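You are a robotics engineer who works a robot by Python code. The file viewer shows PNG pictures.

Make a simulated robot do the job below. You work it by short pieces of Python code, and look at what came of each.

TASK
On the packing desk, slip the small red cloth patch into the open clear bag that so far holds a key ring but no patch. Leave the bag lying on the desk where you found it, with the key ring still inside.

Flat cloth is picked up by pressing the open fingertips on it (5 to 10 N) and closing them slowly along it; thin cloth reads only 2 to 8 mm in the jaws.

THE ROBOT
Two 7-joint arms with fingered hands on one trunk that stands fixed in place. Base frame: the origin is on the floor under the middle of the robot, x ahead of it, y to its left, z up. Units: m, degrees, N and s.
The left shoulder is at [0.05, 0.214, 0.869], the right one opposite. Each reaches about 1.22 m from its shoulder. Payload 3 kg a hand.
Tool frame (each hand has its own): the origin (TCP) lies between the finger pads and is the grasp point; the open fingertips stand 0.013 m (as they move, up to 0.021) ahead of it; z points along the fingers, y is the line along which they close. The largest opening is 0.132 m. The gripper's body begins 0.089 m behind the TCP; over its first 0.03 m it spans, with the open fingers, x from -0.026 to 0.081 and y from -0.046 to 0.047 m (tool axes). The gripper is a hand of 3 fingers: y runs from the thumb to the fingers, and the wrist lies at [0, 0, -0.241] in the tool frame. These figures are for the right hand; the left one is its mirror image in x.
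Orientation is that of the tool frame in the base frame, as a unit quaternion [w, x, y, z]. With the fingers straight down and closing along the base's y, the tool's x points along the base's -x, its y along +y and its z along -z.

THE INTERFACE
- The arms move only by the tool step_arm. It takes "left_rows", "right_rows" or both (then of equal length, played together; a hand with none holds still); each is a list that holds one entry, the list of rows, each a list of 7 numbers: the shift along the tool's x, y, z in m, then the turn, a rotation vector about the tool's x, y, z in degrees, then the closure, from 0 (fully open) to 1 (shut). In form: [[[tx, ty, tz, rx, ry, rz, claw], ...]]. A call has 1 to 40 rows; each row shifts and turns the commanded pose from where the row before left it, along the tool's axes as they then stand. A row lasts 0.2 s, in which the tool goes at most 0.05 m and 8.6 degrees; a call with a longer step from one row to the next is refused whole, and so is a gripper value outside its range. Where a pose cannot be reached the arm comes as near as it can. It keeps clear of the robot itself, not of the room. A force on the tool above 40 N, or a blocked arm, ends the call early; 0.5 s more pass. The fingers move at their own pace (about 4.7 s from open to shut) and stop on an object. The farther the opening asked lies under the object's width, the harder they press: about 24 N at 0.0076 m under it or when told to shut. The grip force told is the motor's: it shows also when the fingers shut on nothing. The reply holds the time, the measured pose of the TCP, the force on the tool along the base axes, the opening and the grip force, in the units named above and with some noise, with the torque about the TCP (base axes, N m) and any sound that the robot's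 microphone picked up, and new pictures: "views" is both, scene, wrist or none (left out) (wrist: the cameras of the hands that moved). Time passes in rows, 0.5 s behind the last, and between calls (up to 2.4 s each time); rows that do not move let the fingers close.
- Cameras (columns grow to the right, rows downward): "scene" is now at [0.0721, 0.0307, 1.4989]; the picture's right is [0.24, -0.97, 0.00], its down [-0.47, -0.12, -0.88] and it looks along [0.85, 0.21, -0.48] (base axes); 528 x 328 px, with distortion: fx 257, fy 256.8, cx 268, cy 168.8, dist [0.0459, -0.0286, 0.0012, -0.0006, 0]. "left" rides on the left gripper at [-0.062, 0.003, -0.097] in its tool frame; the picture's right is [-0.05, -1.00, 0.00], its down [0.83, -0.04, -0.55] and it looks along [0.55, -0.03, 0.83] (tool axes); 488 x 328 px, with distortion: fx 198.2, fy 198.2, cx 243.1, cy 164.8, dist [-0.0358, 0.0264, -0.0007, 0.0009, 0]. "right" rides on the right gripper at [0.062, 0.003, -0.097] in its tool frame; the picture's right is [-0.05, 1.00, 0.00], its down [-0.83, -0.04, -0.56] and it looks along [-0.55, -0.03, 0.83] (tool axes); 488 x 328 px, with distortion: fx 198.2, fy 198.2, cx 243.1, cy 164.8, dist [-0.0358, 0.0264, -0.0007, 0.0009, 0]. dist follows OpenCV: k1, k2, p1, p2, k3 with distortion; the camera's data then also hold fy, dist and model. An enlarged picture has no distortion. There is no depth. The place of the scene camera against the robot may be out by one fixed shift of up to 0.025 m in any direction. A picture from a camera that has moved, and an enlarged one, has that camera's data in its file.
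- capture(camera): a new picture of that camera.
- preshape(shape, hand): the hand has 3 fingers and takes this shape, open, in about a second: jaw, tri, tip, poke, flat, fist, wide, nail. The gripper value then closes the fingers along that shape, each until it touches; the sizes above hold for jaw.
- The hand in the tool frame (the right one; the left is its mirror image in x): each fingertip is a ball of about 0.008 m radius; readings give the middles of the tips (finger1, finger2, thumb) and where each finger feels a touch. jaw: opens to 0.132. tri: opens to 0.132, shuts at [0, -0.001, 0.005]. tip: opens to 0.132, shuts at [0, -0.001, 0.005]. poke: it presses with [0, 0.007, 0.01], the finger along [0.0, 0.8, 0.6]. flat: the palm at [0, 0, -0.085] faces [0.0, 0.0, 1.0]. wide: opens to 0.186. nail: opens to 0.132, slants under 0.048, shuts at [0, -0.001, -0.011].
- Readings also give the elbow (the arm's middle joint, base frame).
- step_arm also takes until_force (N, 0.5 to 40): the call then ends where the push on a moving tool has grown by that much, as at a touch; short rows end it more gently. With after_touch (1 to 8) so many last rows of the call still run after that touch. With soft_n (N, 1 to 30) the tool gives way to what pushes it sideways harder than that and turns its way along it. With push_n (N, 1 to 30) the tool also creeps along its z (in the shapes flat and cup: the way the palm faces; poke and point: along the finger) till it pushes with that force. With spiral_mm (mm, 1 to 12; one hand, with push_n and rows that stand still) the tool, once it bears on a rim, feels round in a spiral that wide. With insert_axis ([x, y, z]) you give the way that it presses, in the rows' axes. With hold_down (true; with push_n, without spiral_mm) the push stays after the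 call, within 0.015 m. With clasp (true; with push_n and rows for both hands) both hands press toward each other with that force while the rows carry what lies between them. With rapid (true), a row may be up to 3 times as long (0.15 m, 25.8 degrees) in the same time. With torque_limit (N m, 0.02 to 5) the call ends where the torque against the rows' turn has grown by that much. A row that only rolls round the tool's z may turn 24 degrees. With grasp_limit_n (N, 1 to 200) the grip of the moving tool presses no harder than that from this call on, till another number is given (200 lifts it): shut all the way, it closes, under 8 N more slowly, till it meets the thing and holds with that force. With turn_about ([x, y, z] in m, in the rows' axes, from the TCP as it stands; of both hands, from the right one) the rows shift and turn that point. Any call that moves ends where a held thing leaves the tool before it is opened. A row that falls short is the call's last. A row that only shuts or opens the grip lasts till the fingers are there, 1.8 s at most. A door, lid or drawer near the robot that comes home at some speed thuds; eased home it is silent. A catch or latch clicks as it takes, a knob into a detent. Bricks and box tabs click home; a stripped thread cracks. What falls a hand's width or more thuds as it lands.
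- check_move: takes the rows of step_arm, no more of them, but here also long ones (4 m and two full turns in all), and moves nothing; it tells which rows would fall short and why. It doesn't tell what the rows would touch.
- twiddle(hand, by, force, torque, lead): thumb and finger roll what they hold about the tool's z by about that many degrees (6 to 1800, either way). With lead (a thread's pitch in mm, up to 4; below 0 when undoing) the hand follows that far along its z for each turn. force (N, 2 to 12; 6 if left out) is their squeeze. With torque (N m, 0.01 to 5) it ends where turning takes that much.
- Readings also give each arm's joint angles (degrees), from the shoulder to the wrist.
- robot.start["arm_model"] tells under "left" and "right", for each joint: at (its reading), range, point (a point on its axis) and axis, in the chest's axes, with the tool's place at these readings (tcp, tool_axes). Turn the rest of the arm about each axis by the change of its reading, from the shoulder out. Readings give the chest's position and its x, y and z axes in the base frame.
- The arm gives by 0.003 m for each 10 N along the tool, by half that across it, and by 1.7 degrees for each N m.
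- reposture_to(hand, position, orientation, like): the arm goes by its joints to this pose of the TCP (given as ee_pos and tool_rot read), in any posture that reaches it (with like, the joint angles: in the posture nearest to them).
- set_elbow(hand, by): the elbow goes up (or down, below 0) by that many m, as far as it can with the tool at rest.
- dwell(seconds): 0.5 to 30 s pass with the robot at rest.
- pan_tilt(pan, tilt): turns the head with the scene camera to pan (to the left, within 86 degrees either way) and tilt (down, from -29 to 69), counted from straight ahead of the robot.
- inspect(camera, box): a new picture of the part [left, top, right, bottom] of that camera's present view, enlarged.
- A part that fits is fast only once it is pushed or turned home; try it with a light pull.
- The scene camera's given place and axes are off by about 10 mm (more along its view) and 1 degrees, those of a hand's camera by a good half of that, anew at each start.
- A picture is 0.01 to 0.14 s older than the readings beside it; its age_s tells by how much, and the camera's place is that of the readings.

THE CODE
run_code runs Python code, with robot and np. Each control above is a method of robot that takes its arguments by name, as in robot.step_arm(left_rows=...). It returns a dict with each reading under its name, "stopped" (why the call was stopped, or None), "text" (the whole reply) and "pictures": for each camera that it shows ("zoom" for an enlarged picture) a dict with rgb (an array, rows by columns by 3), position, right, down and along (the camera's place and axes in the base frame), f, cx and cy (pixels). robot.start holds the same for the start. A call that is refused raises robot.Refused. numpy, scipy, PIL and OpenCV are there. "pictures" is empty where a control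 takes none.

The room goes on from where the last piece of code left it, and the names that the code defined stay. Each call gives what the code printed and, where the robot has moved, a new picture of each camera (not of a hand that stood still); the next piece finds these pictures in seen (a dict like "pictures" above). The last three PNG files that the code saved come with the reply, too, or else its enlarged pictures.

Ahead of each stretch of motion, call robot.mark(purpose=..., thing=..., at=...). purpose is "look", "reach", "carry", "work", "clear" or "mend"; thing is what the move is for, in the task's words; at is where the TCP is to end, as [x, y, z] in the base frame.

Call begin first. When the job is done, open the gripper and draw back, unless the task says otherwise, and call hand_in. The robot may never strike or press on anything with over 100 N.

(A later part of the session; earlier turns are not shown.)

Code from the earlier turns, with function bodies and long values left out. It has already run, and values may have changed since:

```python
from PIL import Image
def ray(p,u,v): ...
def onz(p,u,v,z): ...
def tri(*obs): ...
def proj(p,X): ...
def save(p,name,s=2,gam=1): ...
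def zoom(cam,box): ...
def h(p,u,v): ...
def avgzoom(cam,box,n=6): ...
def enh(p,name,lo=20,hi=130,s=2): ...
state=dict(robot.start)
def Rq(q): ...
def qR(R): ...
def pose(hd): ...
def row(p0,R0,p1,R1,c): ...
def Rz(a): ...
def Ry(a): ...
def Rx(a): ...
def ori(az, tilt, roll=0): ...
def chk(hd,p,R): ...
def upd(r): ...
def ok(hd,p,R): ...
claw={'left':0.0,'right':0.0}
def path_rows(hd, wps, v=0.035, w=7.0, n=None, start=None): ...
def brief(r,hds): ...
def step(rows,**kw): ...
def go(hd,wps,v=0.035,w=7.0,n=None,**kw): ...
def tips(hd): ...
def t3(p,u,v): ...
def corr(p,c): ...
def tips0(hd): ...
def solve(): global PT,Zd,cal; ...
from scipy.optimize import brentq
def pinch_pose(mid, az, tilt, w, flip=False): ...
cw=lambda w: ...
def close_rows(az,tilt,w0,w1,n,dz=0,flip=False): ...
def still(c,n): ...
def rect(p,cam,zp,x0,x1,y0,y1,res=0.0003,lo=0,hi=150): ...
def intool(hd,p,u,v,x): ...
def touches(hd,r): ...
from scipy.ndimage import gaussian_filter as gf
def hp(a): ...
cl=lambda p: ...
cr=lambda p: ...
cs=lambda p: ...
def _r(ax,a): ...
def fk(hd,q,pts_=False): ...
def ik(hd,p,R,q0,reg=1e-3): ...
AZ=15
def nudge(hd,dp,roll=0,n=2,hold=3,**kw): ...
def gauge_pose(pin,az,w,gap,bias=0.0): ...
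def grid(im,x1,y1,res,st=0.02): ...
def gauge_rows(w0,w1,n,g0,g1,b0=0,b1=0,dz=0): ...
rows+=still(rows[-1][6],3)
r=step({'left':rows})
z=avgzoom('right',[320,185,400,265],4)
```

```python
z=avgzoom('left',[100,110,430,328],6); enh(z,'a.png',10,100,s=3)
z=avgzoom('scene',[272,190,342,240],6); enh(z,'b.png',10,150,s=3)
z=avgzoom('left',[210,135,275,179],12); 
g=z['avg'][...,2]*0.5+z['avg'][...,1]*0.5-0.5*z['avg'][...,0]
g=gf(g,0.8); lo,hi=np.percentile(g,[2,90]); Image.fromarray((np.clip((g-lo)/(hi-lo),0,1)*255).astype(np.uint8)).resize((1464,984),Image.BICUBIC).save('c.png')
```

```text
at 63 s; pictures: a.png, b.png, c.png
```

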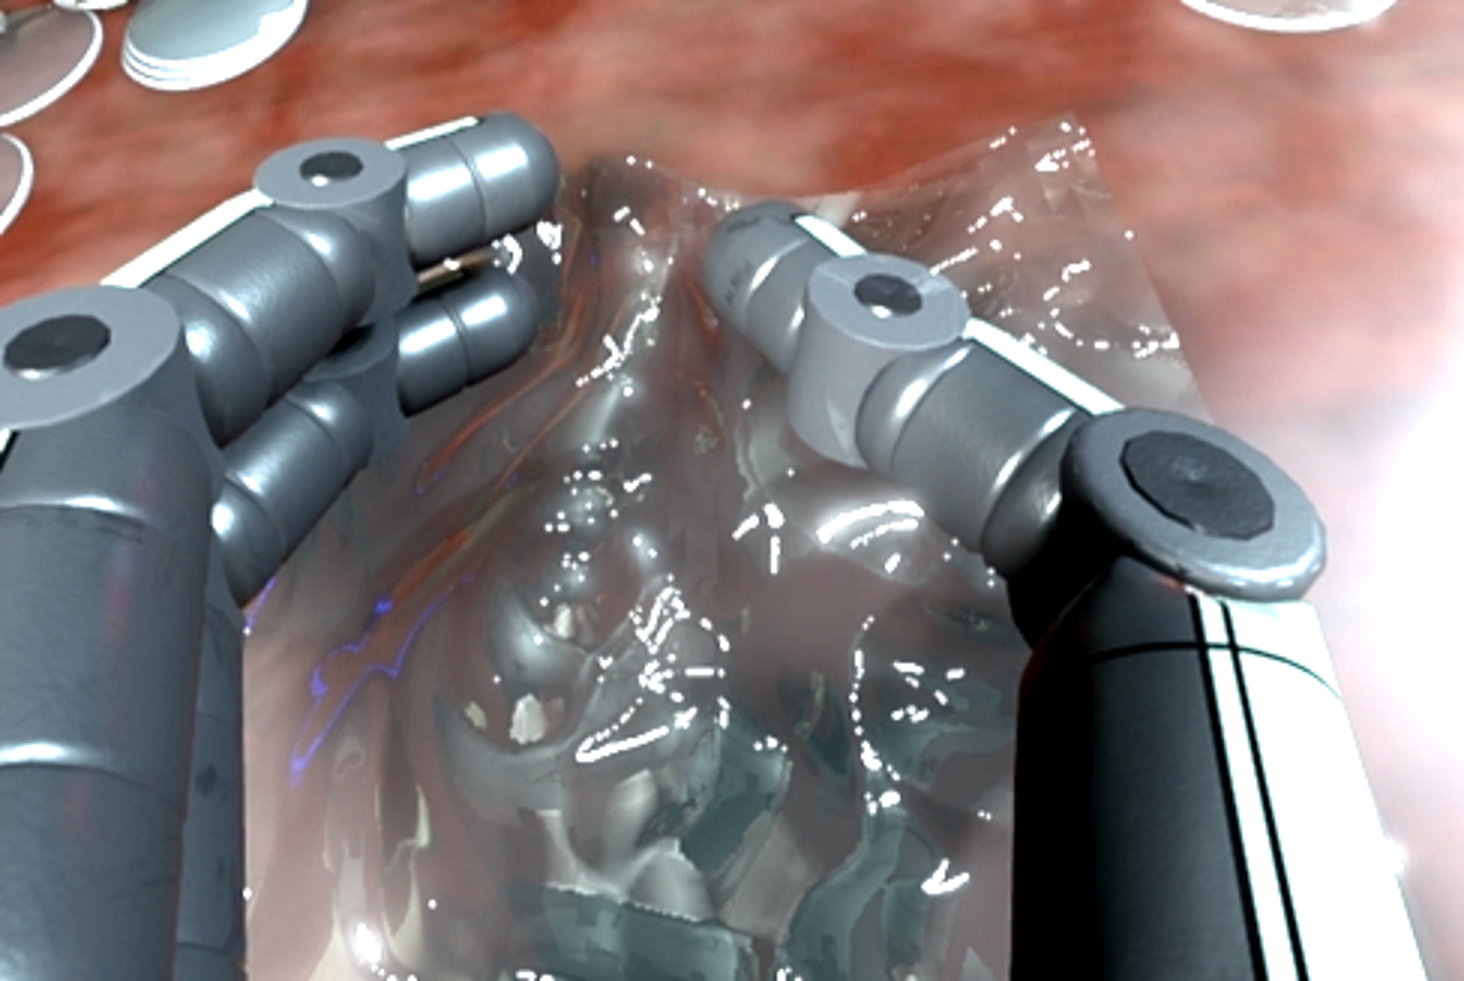

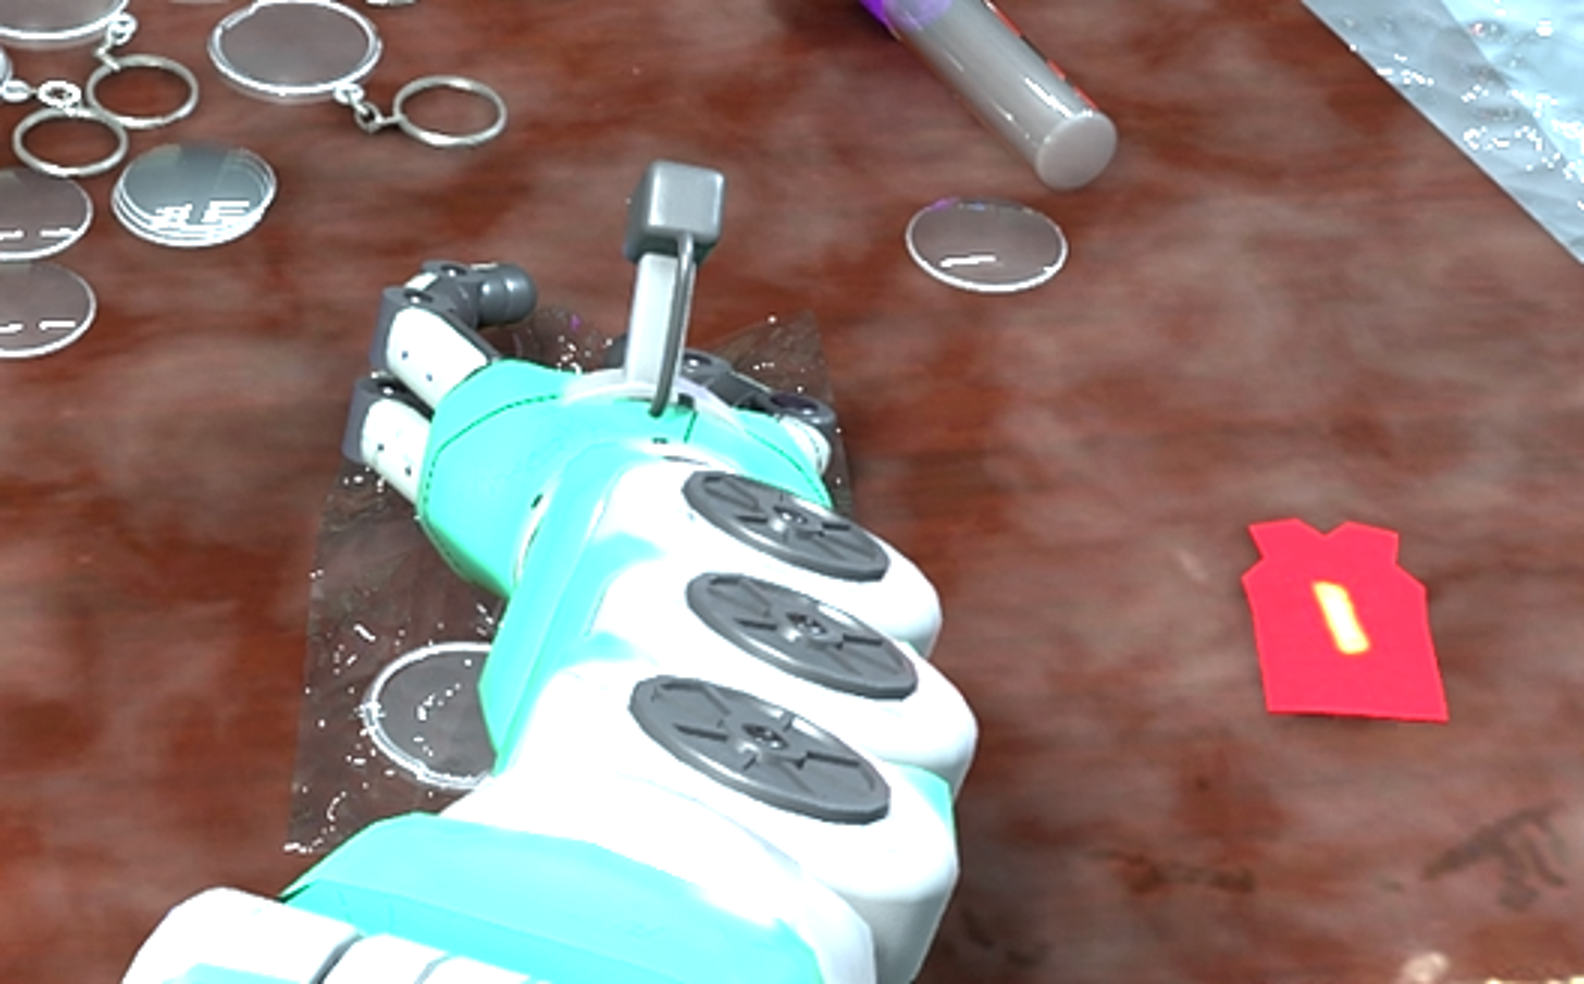

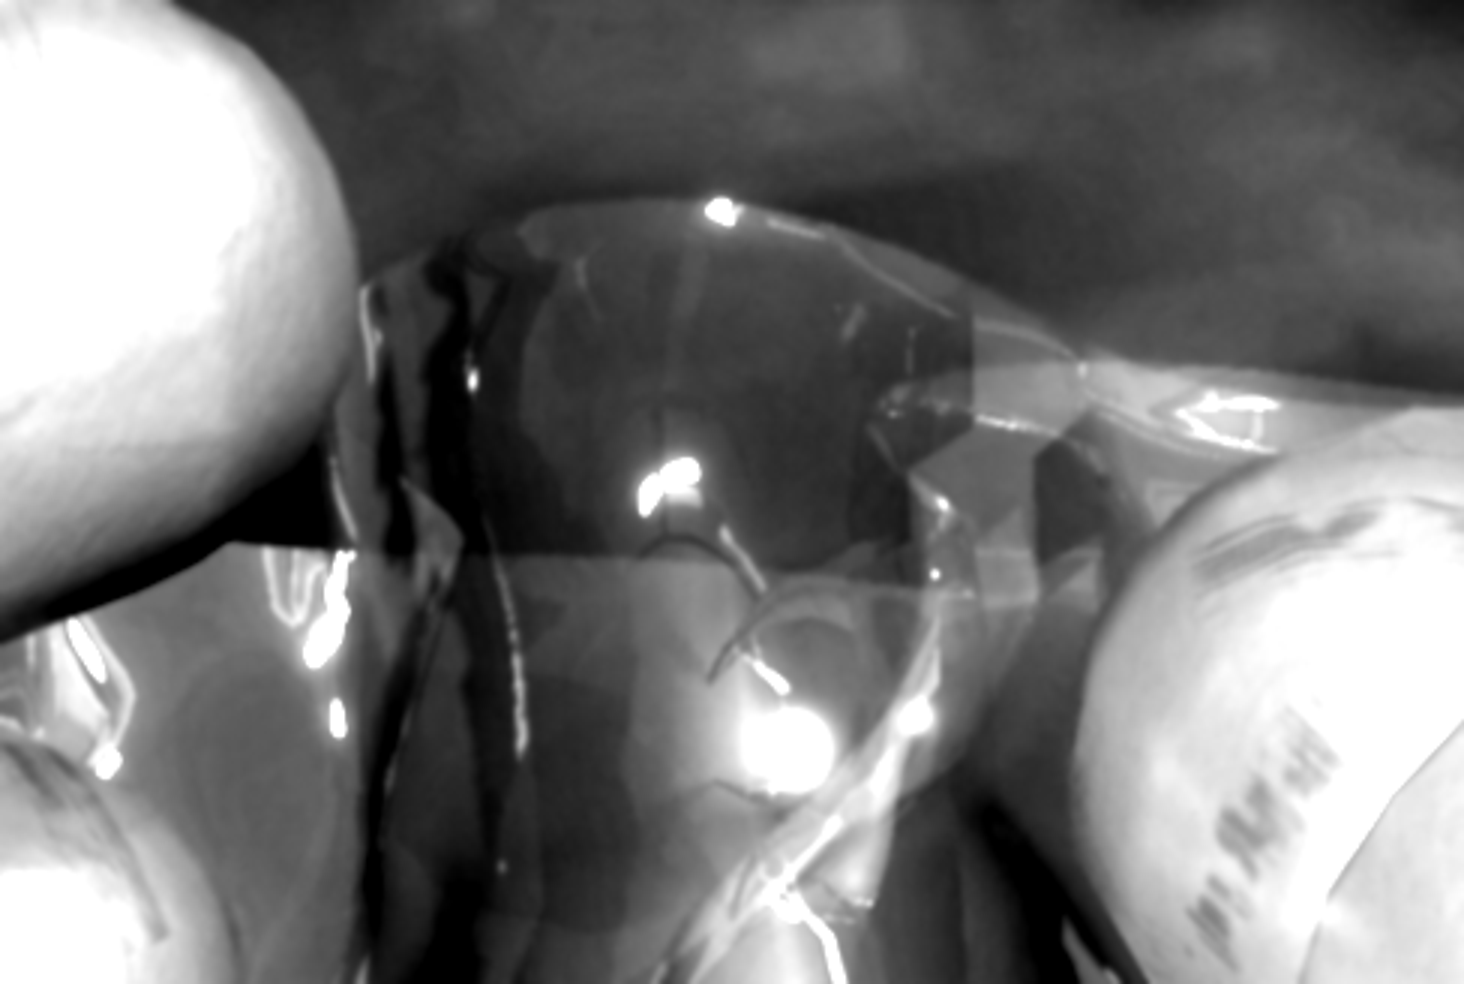

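```python
def about(p,R,pt_tool,Rn,shift=(0,0,0)):
    c_=p+R@np.array(pt_tool); return c_+np.array(shift)-Rn@np.array(pt_tool),Rn
def gray(z,name,s=3,pc=(2,90)):
    g=z['avg'][...,2]*0.5+z['avg'][...,1]*0.5-0.5*z['avg'][...,0]
    g=gf(g,0.8); lo,hi=np.percentile(g,pc); Image.fromarray((np.clip((g-lo)/(hi-lo),0,1)*255).astype(np.uint8)).resize((g.shape[1]*s,g.shape[0]*s),Image.BICUBIC).save(name)
claw['left']=cw(0.024)
p0,R0=pose('left')
p,R=about(p0,R0,state['left_fingertips'][1],R0@Rz(-9),(0,0,0.0015))
r=go('left',[(p,R,cw(0.024))],n=5); print(tips('left'),touches('left',r))
z=avgzoom('left',[150,110,370,258],3); enh(z,'a.png',10,120,s=3)
z=avgzoom('left',[200,125,300,192],8); gray(z,'b.png')
```

```text
t 64.9 stopped None
left {'ee_pos': [1.0728, 0.1599, 0.7193], 'tool_rot': [0.569, -0.086, 0.813, 0.088], 'force': [0.0, 0.9, 7.3], 'torque': [0.21, 0.03, -0.03], 'width': 0.0246, 'finger_force': 0.1, 'shape': 'tip', 'fingertips': [[-0.0123, 0.02, 0.0055], [0.0117, 0.0207, 0.0047], [-0.0001, -0.0207, 0.0042]], 'touch': [None, [0.0174, 0.0204, 0.0112], None], 'joint angles': [-16.6, 34.2, 4.4, 3.2, 81.2, -7.0, 16.7], "joints allow a turn about the tool's z of": [190.0, -190.0]}
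[[1.0772 0.1811 0.7299]
 [1.0682 0.1806 0.7076]
 [1.0816 0.1408 0.717 ]] [None, array([1.0722, 0.1817, 0.7001]), None]
at 65 s; pictures: scene, left, a.png, b.png
```

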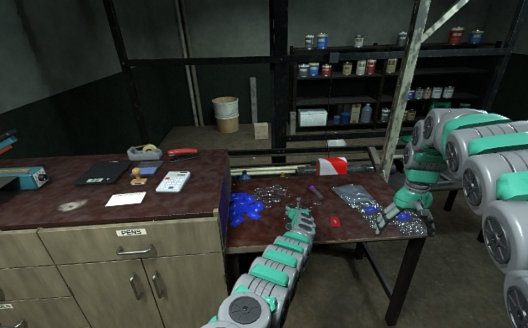

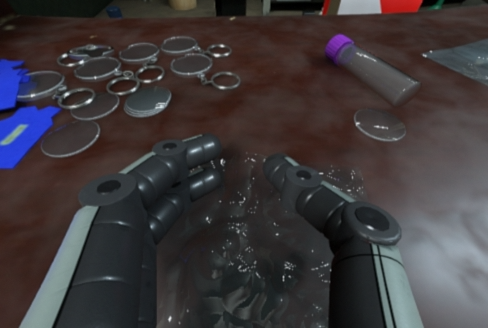

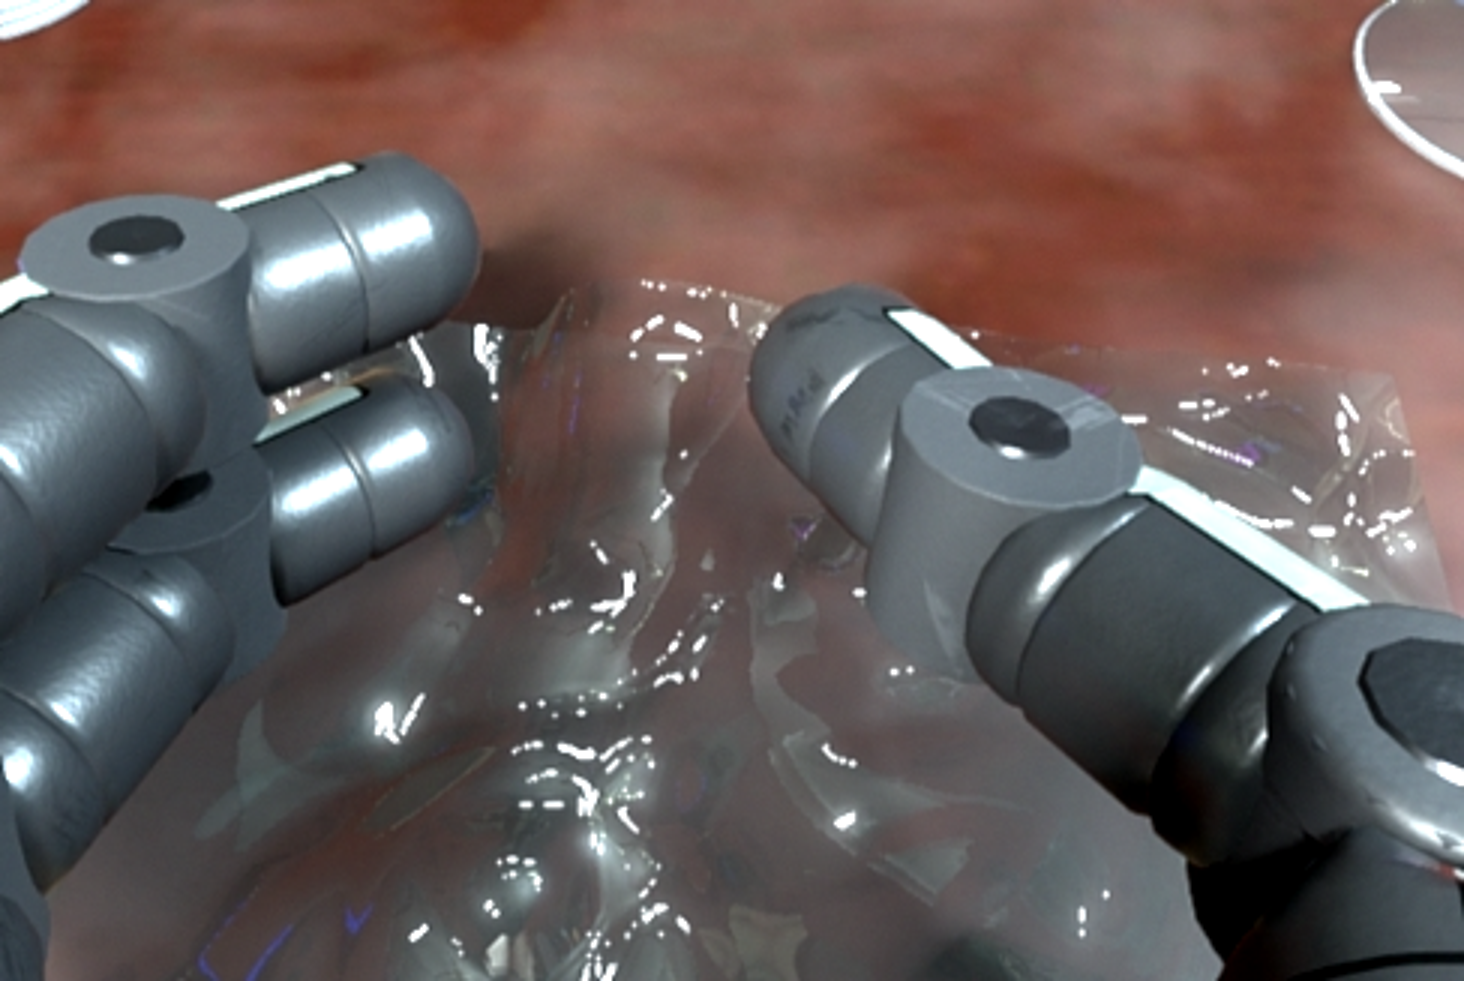

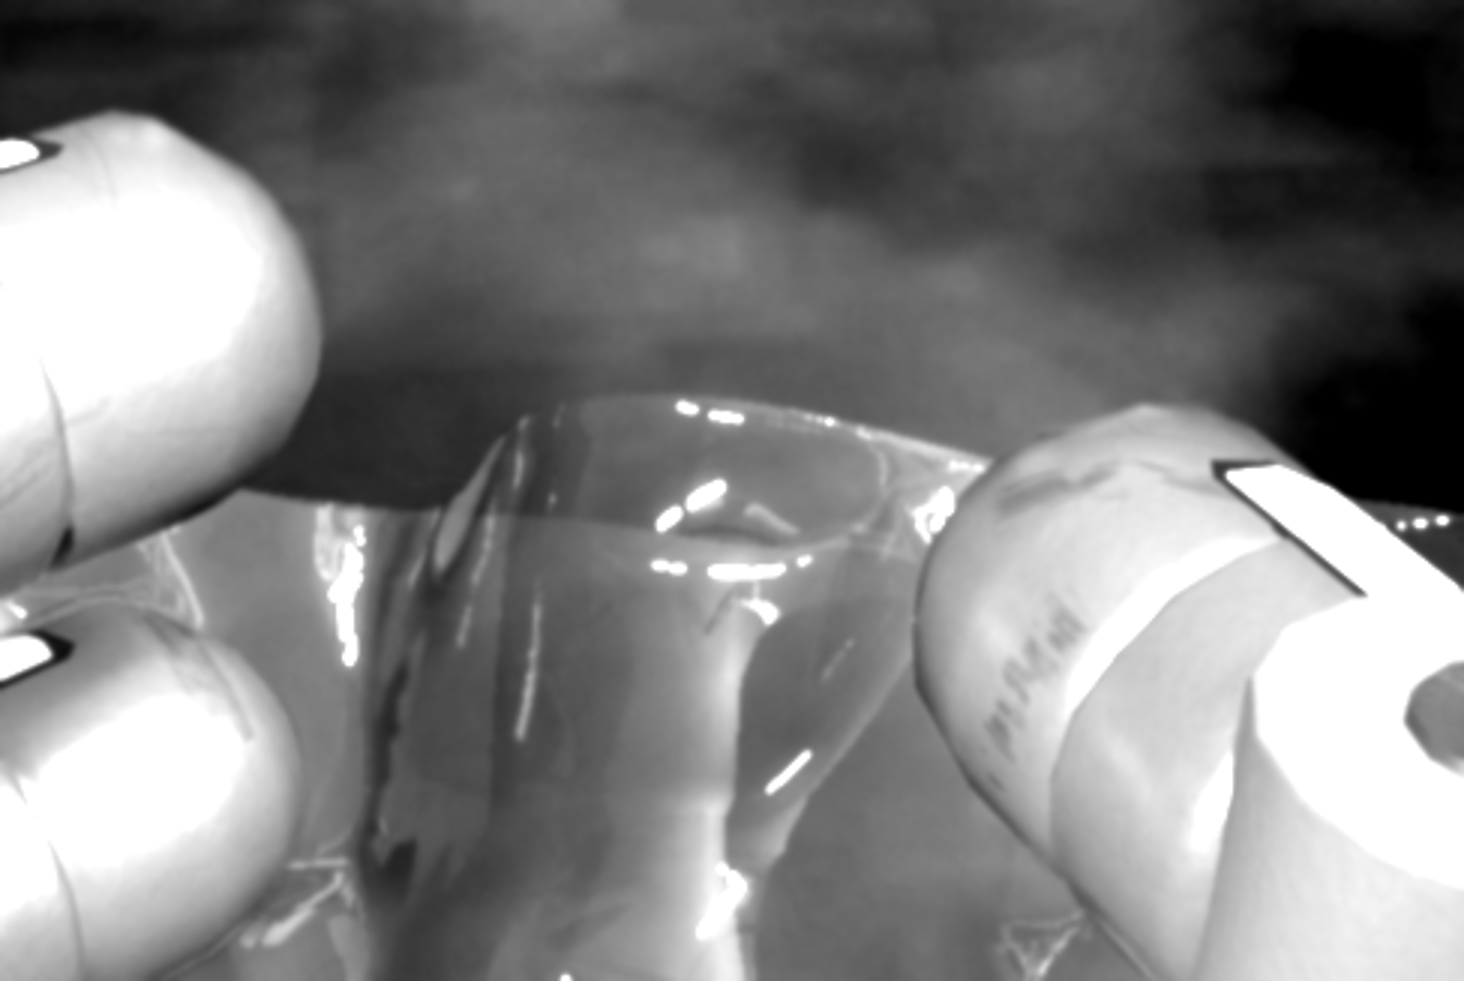

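```python
def pin_pose(pin,az,th,w,bias=0.0):
    F=np.array([0.0113,w/2+0.0087,0.0047]); T=np.array([0.0005,-(w/2+0.0085),0.0042]); N=np.array([0.005,-0.0015-0.042*w,0.010]); NF=np.array([0.004,0,0.0105])
    def f(ph):
        dn=-ori(az,th,ph)[2]
        return dn@T+max(dn@N,0.0086)-bias-dn@F-max(dn@NF,0.0075)-0.0008
    ph=brentq(f,-20,50); R=ori(az,th,ph)
    return np.array(pin)+[0,0,max(-R[2]@NF,0.0075)]-R@F,R,ph
PIN=np.array([1.068,0.181,0.6983])
p0,R0=pose('left'); st=(p0-[0,0,0.0028],R0)
p,R,ph=pin_pose(PIN,AZ,71.5,0.0246,0.0008); print(ph)
rows=path_rows('left',[(p,R,claw['left'])],n=5,start=st)+still(claw['left'],3)
r=step({'left':rows}); print(tips('left'),touches('left',r))
z=avgzoom('left',[200,125,300,192],6); gray(z,'b.png',s=2)
```

```text
15.408665241219765
t 66.6 stopped None
left {'ee_pos': [1.0717, 0.1591, 0.7162], 'tool_rot': [0.563, -0.002, 0.812, 0.152], 'force': [0.4, -1.7, 8.0], 'mean force': [0.38, -1.2, 8.06], 'torque': [0.0, -0.04, -0.01], 'width': 0.0242, 'finger_force': 0.1, 'shape': 'tip', 'fingertips': [[-0.0123, 0.02, 0.0055], [0.0131, 0.0195, 0.0055], [-0.0001, -0.0207, 0.0042]], 'touch': [None, None, [0.0055, -0.0235, 0.0132]], 'joint angles': [-15.8, 34.3, 3.7, 3.5, 75.4, -7.6, 10.4], "joints allow a turn about the tool's z of": [180.0, -190.0]}
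[[1.0777 0.1775 0.7306]
 [1.0685 0.1813 0.7072]
 [1.0792 0.1404 0.7099]] [None, None, array([1.0859, 0.1409, 0.7012])]
at 67 s; pictures: scene, left, b.png
```

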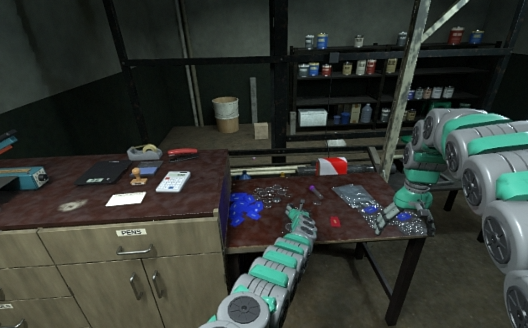

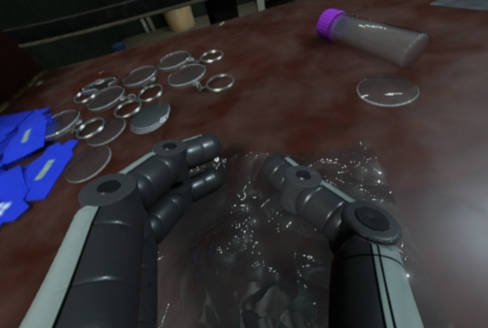

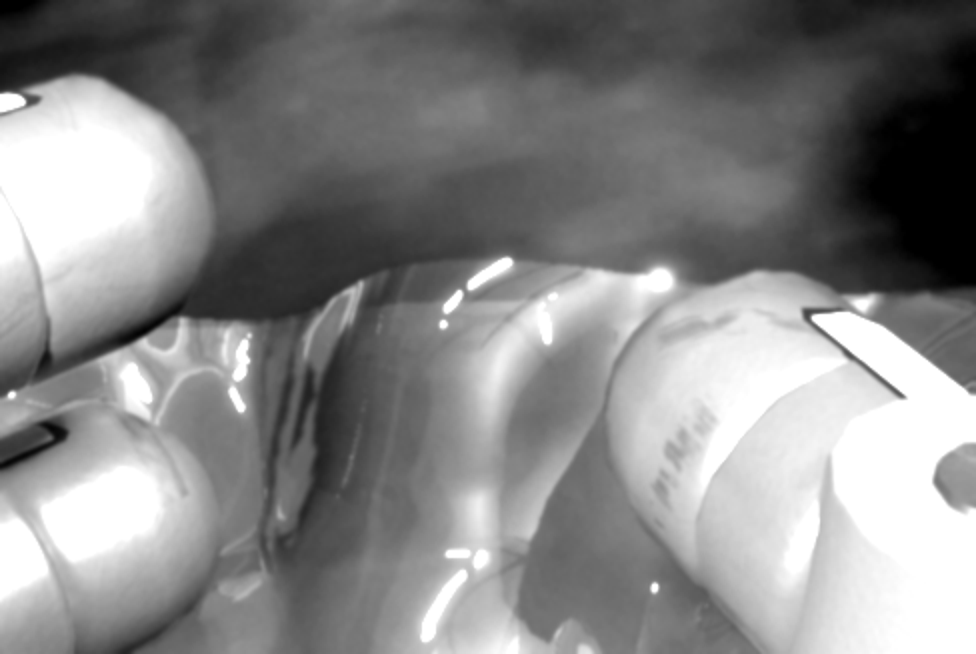

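```python
robot.mark(purpose='work',thing='pinch the top sheet of the bag',at=[1.07,0.168,0.717])
seq=[(0.0246,71.5),(0.021,71.5),(0.0175,71.3),(0.014,71),(0.011,70),(0.008,68.5),(0.006,66.5),(0.004,64.5),(0.003,63)]
ps=[pin_pose(PIN+[0,0,0.0001*i],AZ,th,w,0.0008) for i,(w,th) in enumerate(seq)]; print([round(a[2],1) for a in ps])
cs_=[cw(0.021),cw(0.0175),cw(0.014),cw(0.0105),cw(0.007),cw(0.0035),1,1]
rows=[row(*ps[i][:2],*ps[i+1][:2],cs_[i]) for i in range(8)]+still(1,4)
r=step({'left':rows},grasp_limit_n=12); print(tips('left'),touches('left',r))
z=avgzoom('left',[150,100,370,248],3); enh(z,'a.png',10,120,s=3)
z=avgzoom('left',[200,115,300,182],6); gray(z,'b.png',s=2)
```

```text
[15.4, 16.8, 18.4, 20.3, 22.3, 24.7, 26.2, 28.4, 29.7]
t 69.5 stopped None
left {'ee_pos': [1.0691, 0.1667, 0.7162], 'tool_rot': [0.483, 0.106, 0.846, 0.199], 'force': [-1.6, -0.8, 7.0], 'mean force': [-1.19, -0.35, 5.94], 'torque': [0.08, 0.01, 0.03], 'width': 0.0001, 'finger_force': 12.3, 'shape': 'tip', 'fingertips': [[-0.0116, 0.0024, 0.0033], [0.0117, 0.0072, 0.0039], [-0.0004, -0.0032, 0.0008]], 'touch': [None, [0.0166, 0.0064, 0.013], None], 'joint angles': [-6.1, 33.4, -2.2, 3.0, 106.2, -8.0, -35.6], "joints allow a turn about the tool's z of": [130.0, -240.0]}
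[[1.0778 0.1653 0.7247]
 [1.0664 0.1784 0.7085]
 [1.07   0.1639 0.7147]] [None, array([1.0717, 0.1817, 0.7002]), None]
at 70 s; pictures: scene, left, a.png, b.png
```

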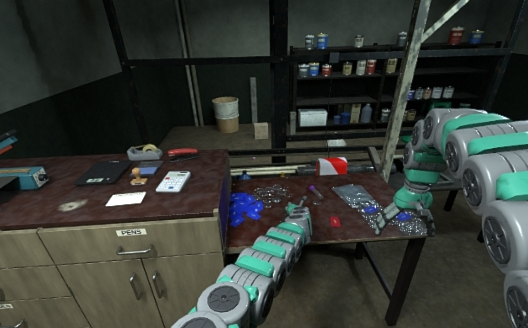

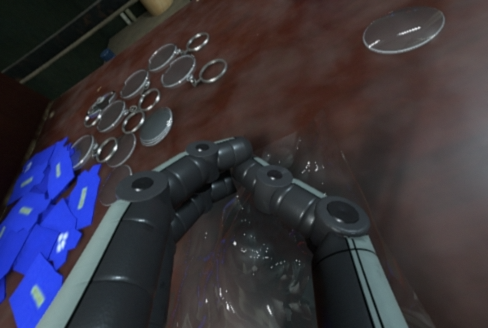

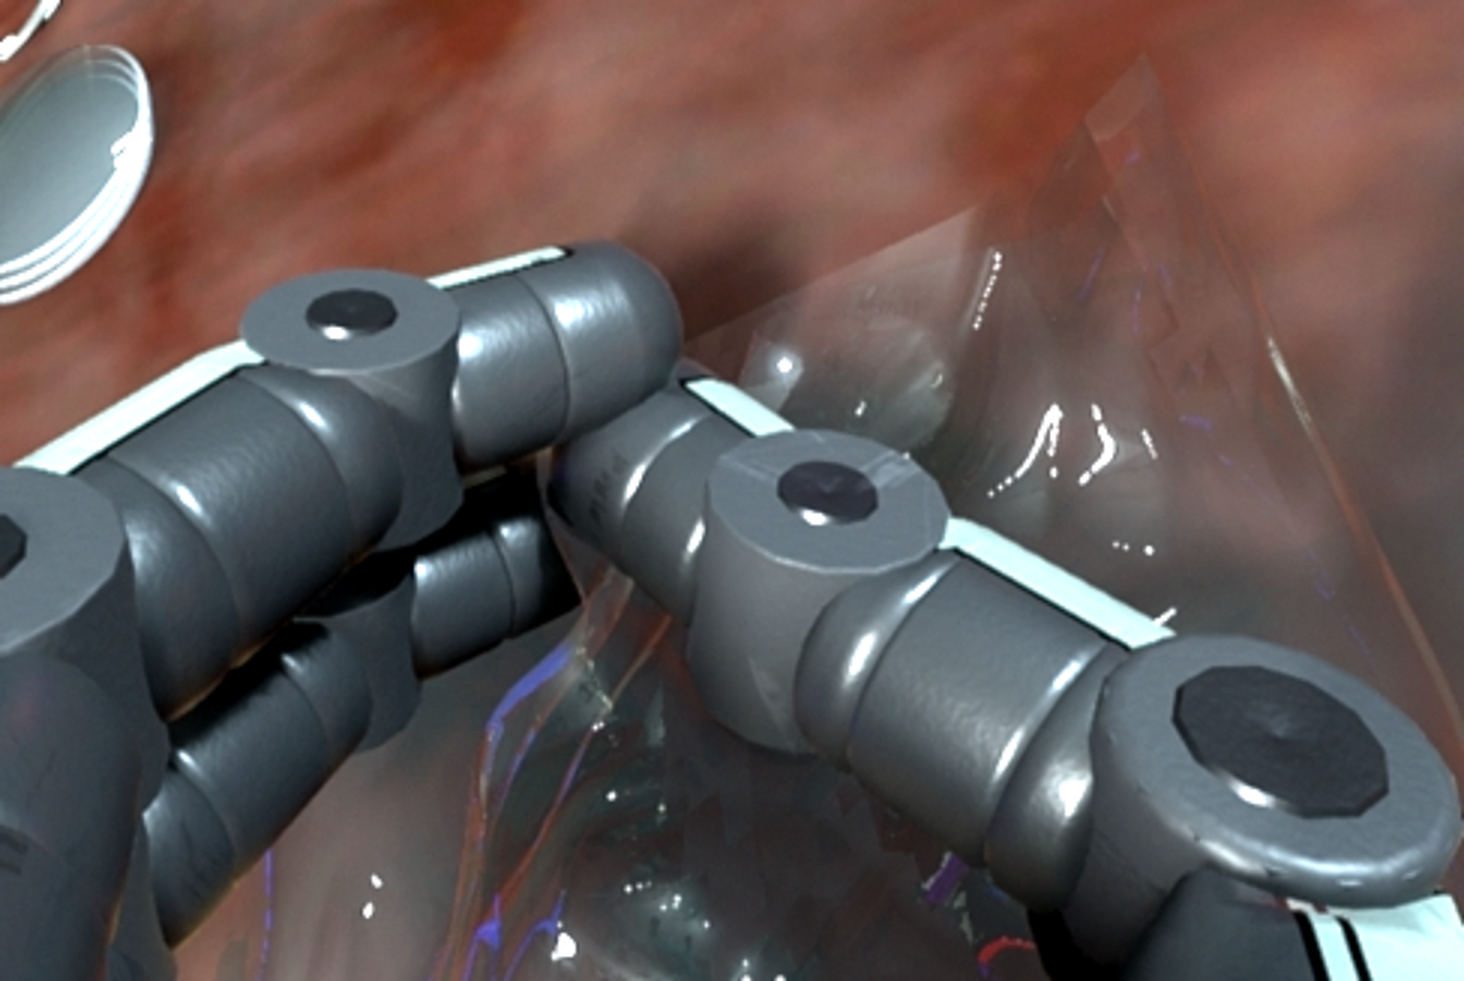

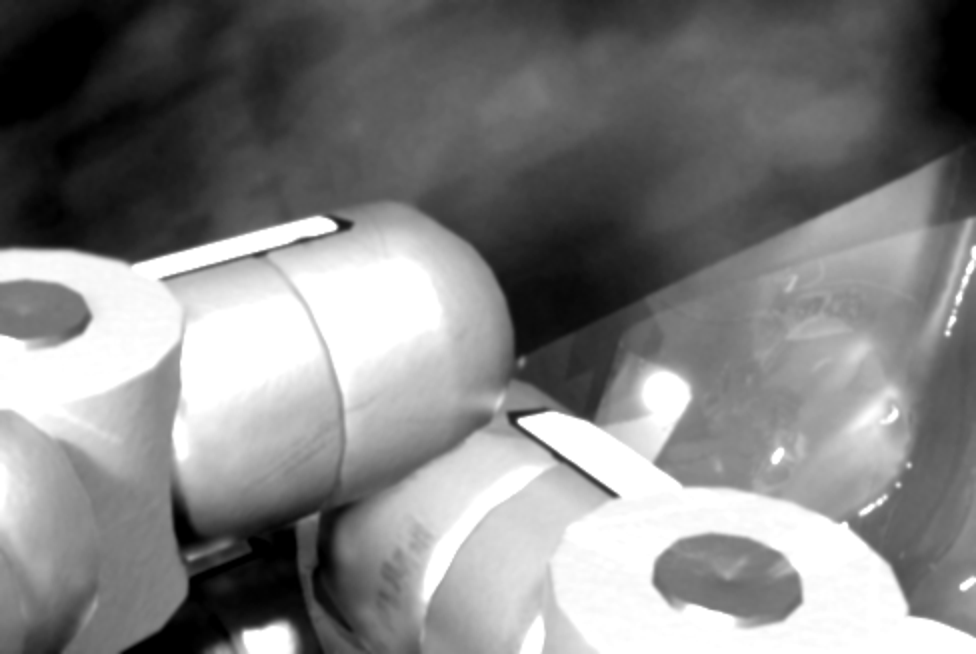

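```python
p,R=pose('left')
robot.mark(purpose='work',thing='lift the top sheet to open the bag',at=[1.06,0.167,0.755])
r=go('left',[(p+[-0.001,0,0.012],R,1.0),(p+[-0.009,0,0.042],R,1.0)],v=0.006); print(tips('left'),touches('left',r))
z=avgzoom('left',[110,90,410,292],3); enh(z,'a.png',10,120,s=3)
z=avgzoom('scene',[262,180,342,240],4); enh(z,'b.png',10,150,s=3)
z=avgzoom('right',[320,185,400,265],4); enh(z,'c.png',0,110,s=2)
```

```text
t 71.7 stopped None
left {'ee_pos': [1.0612, 0.1678, 0.7561], 'tool_rot': [0.484, 0.105, 0.846, 0.198], 'force': [0.0, 0.4, 0.0], 'torque': [0.01, -0.02, 0.0], 'width': 0.0, 'finger_force': 5.4, 'shape': 'tip', 'fingertips': [[-0.0118, 0.0018, 0.003], [0.0122, 0.0053, 0.0054], [-0.0006, -0.0039, 0.002]], 'joint angles': [-6.3, 30.4, -2.1, 6.3, 97.3, -7.7, -25.0], "joints allow a turn about the tool's z of": [140.0, -230.0]}
[[1.0698 0.1658 0.7647]
 [1.0596 0.1783 0.7465]
 [1.0633 0.1645 0.754 ]] []
at 72 s; pictures: scene, left, a.png, b.png, c.png
```

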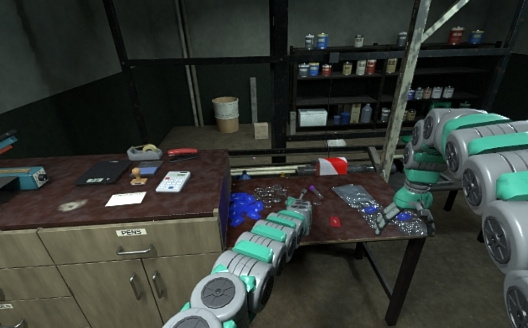

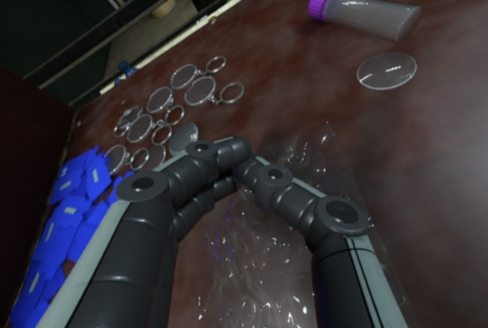

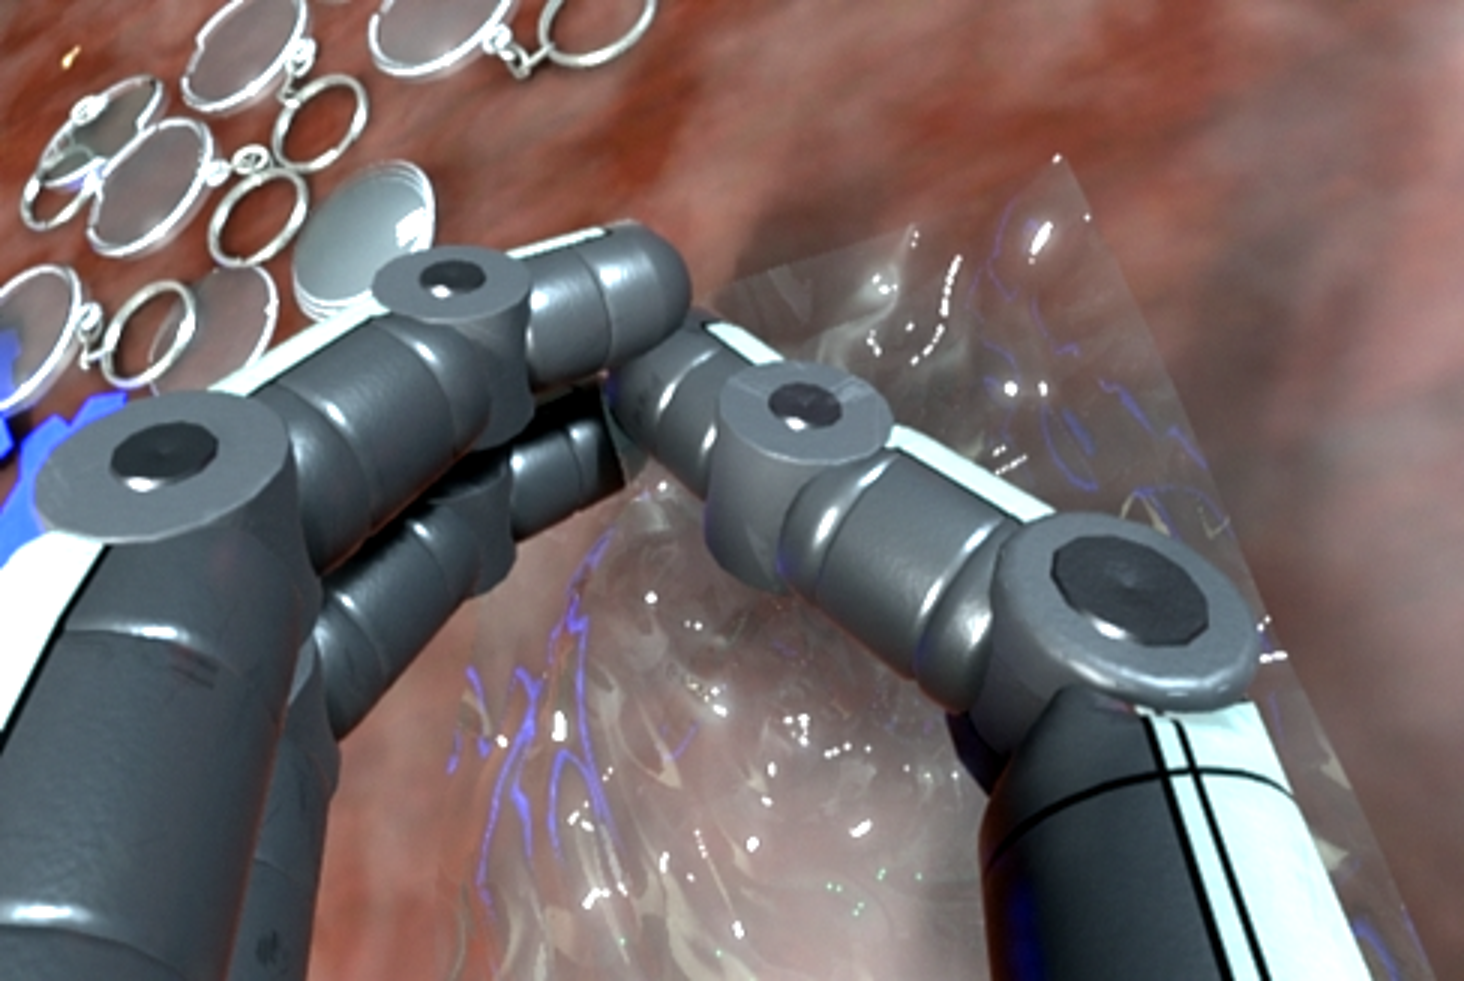

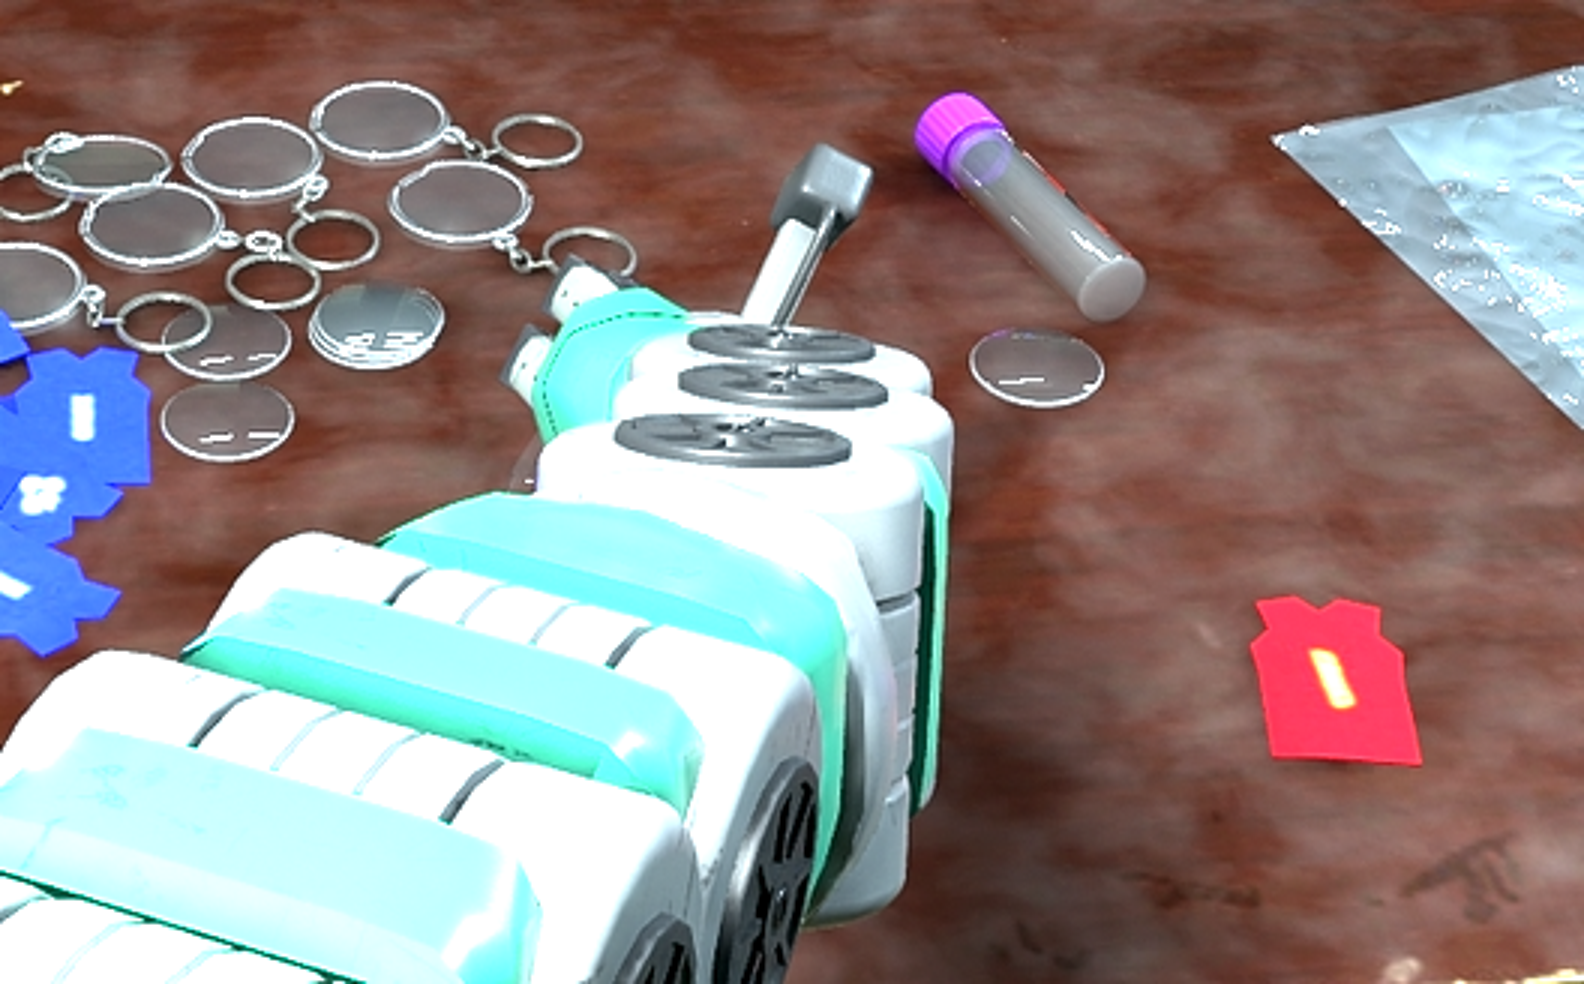

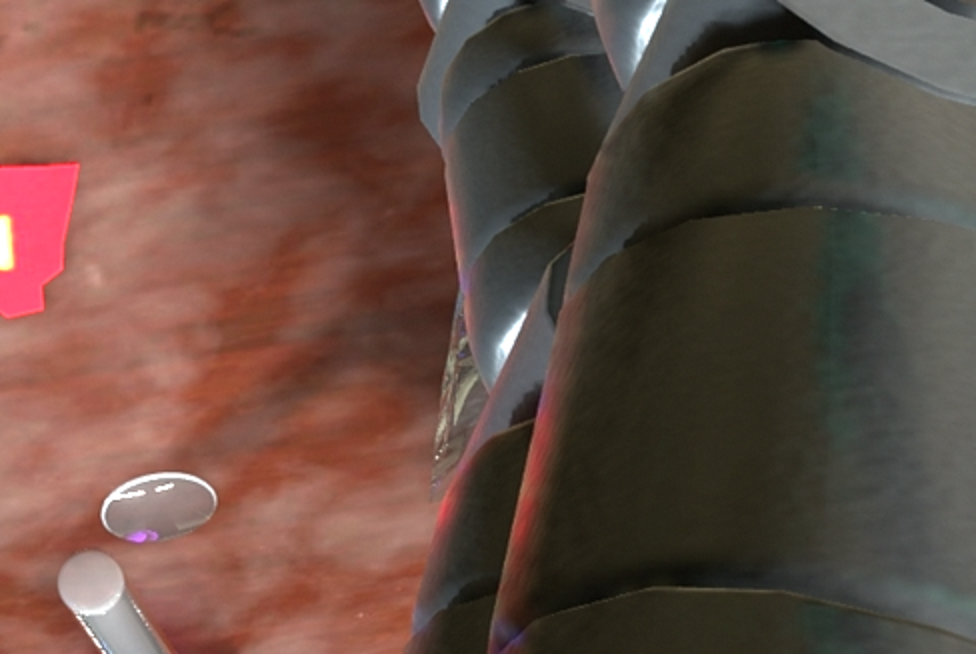

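```python
z=avgzoom('left',[235,110,355,191],10); gray(z,'a.png'); enh(z,'b.png',10,110,s=3)
z=avgzoom('left',[160,160,320,268],10); enh(z,'c.png',0,110,s=3)
```

```text
at 72 s; pictures: a.png, b.png, c.png
```

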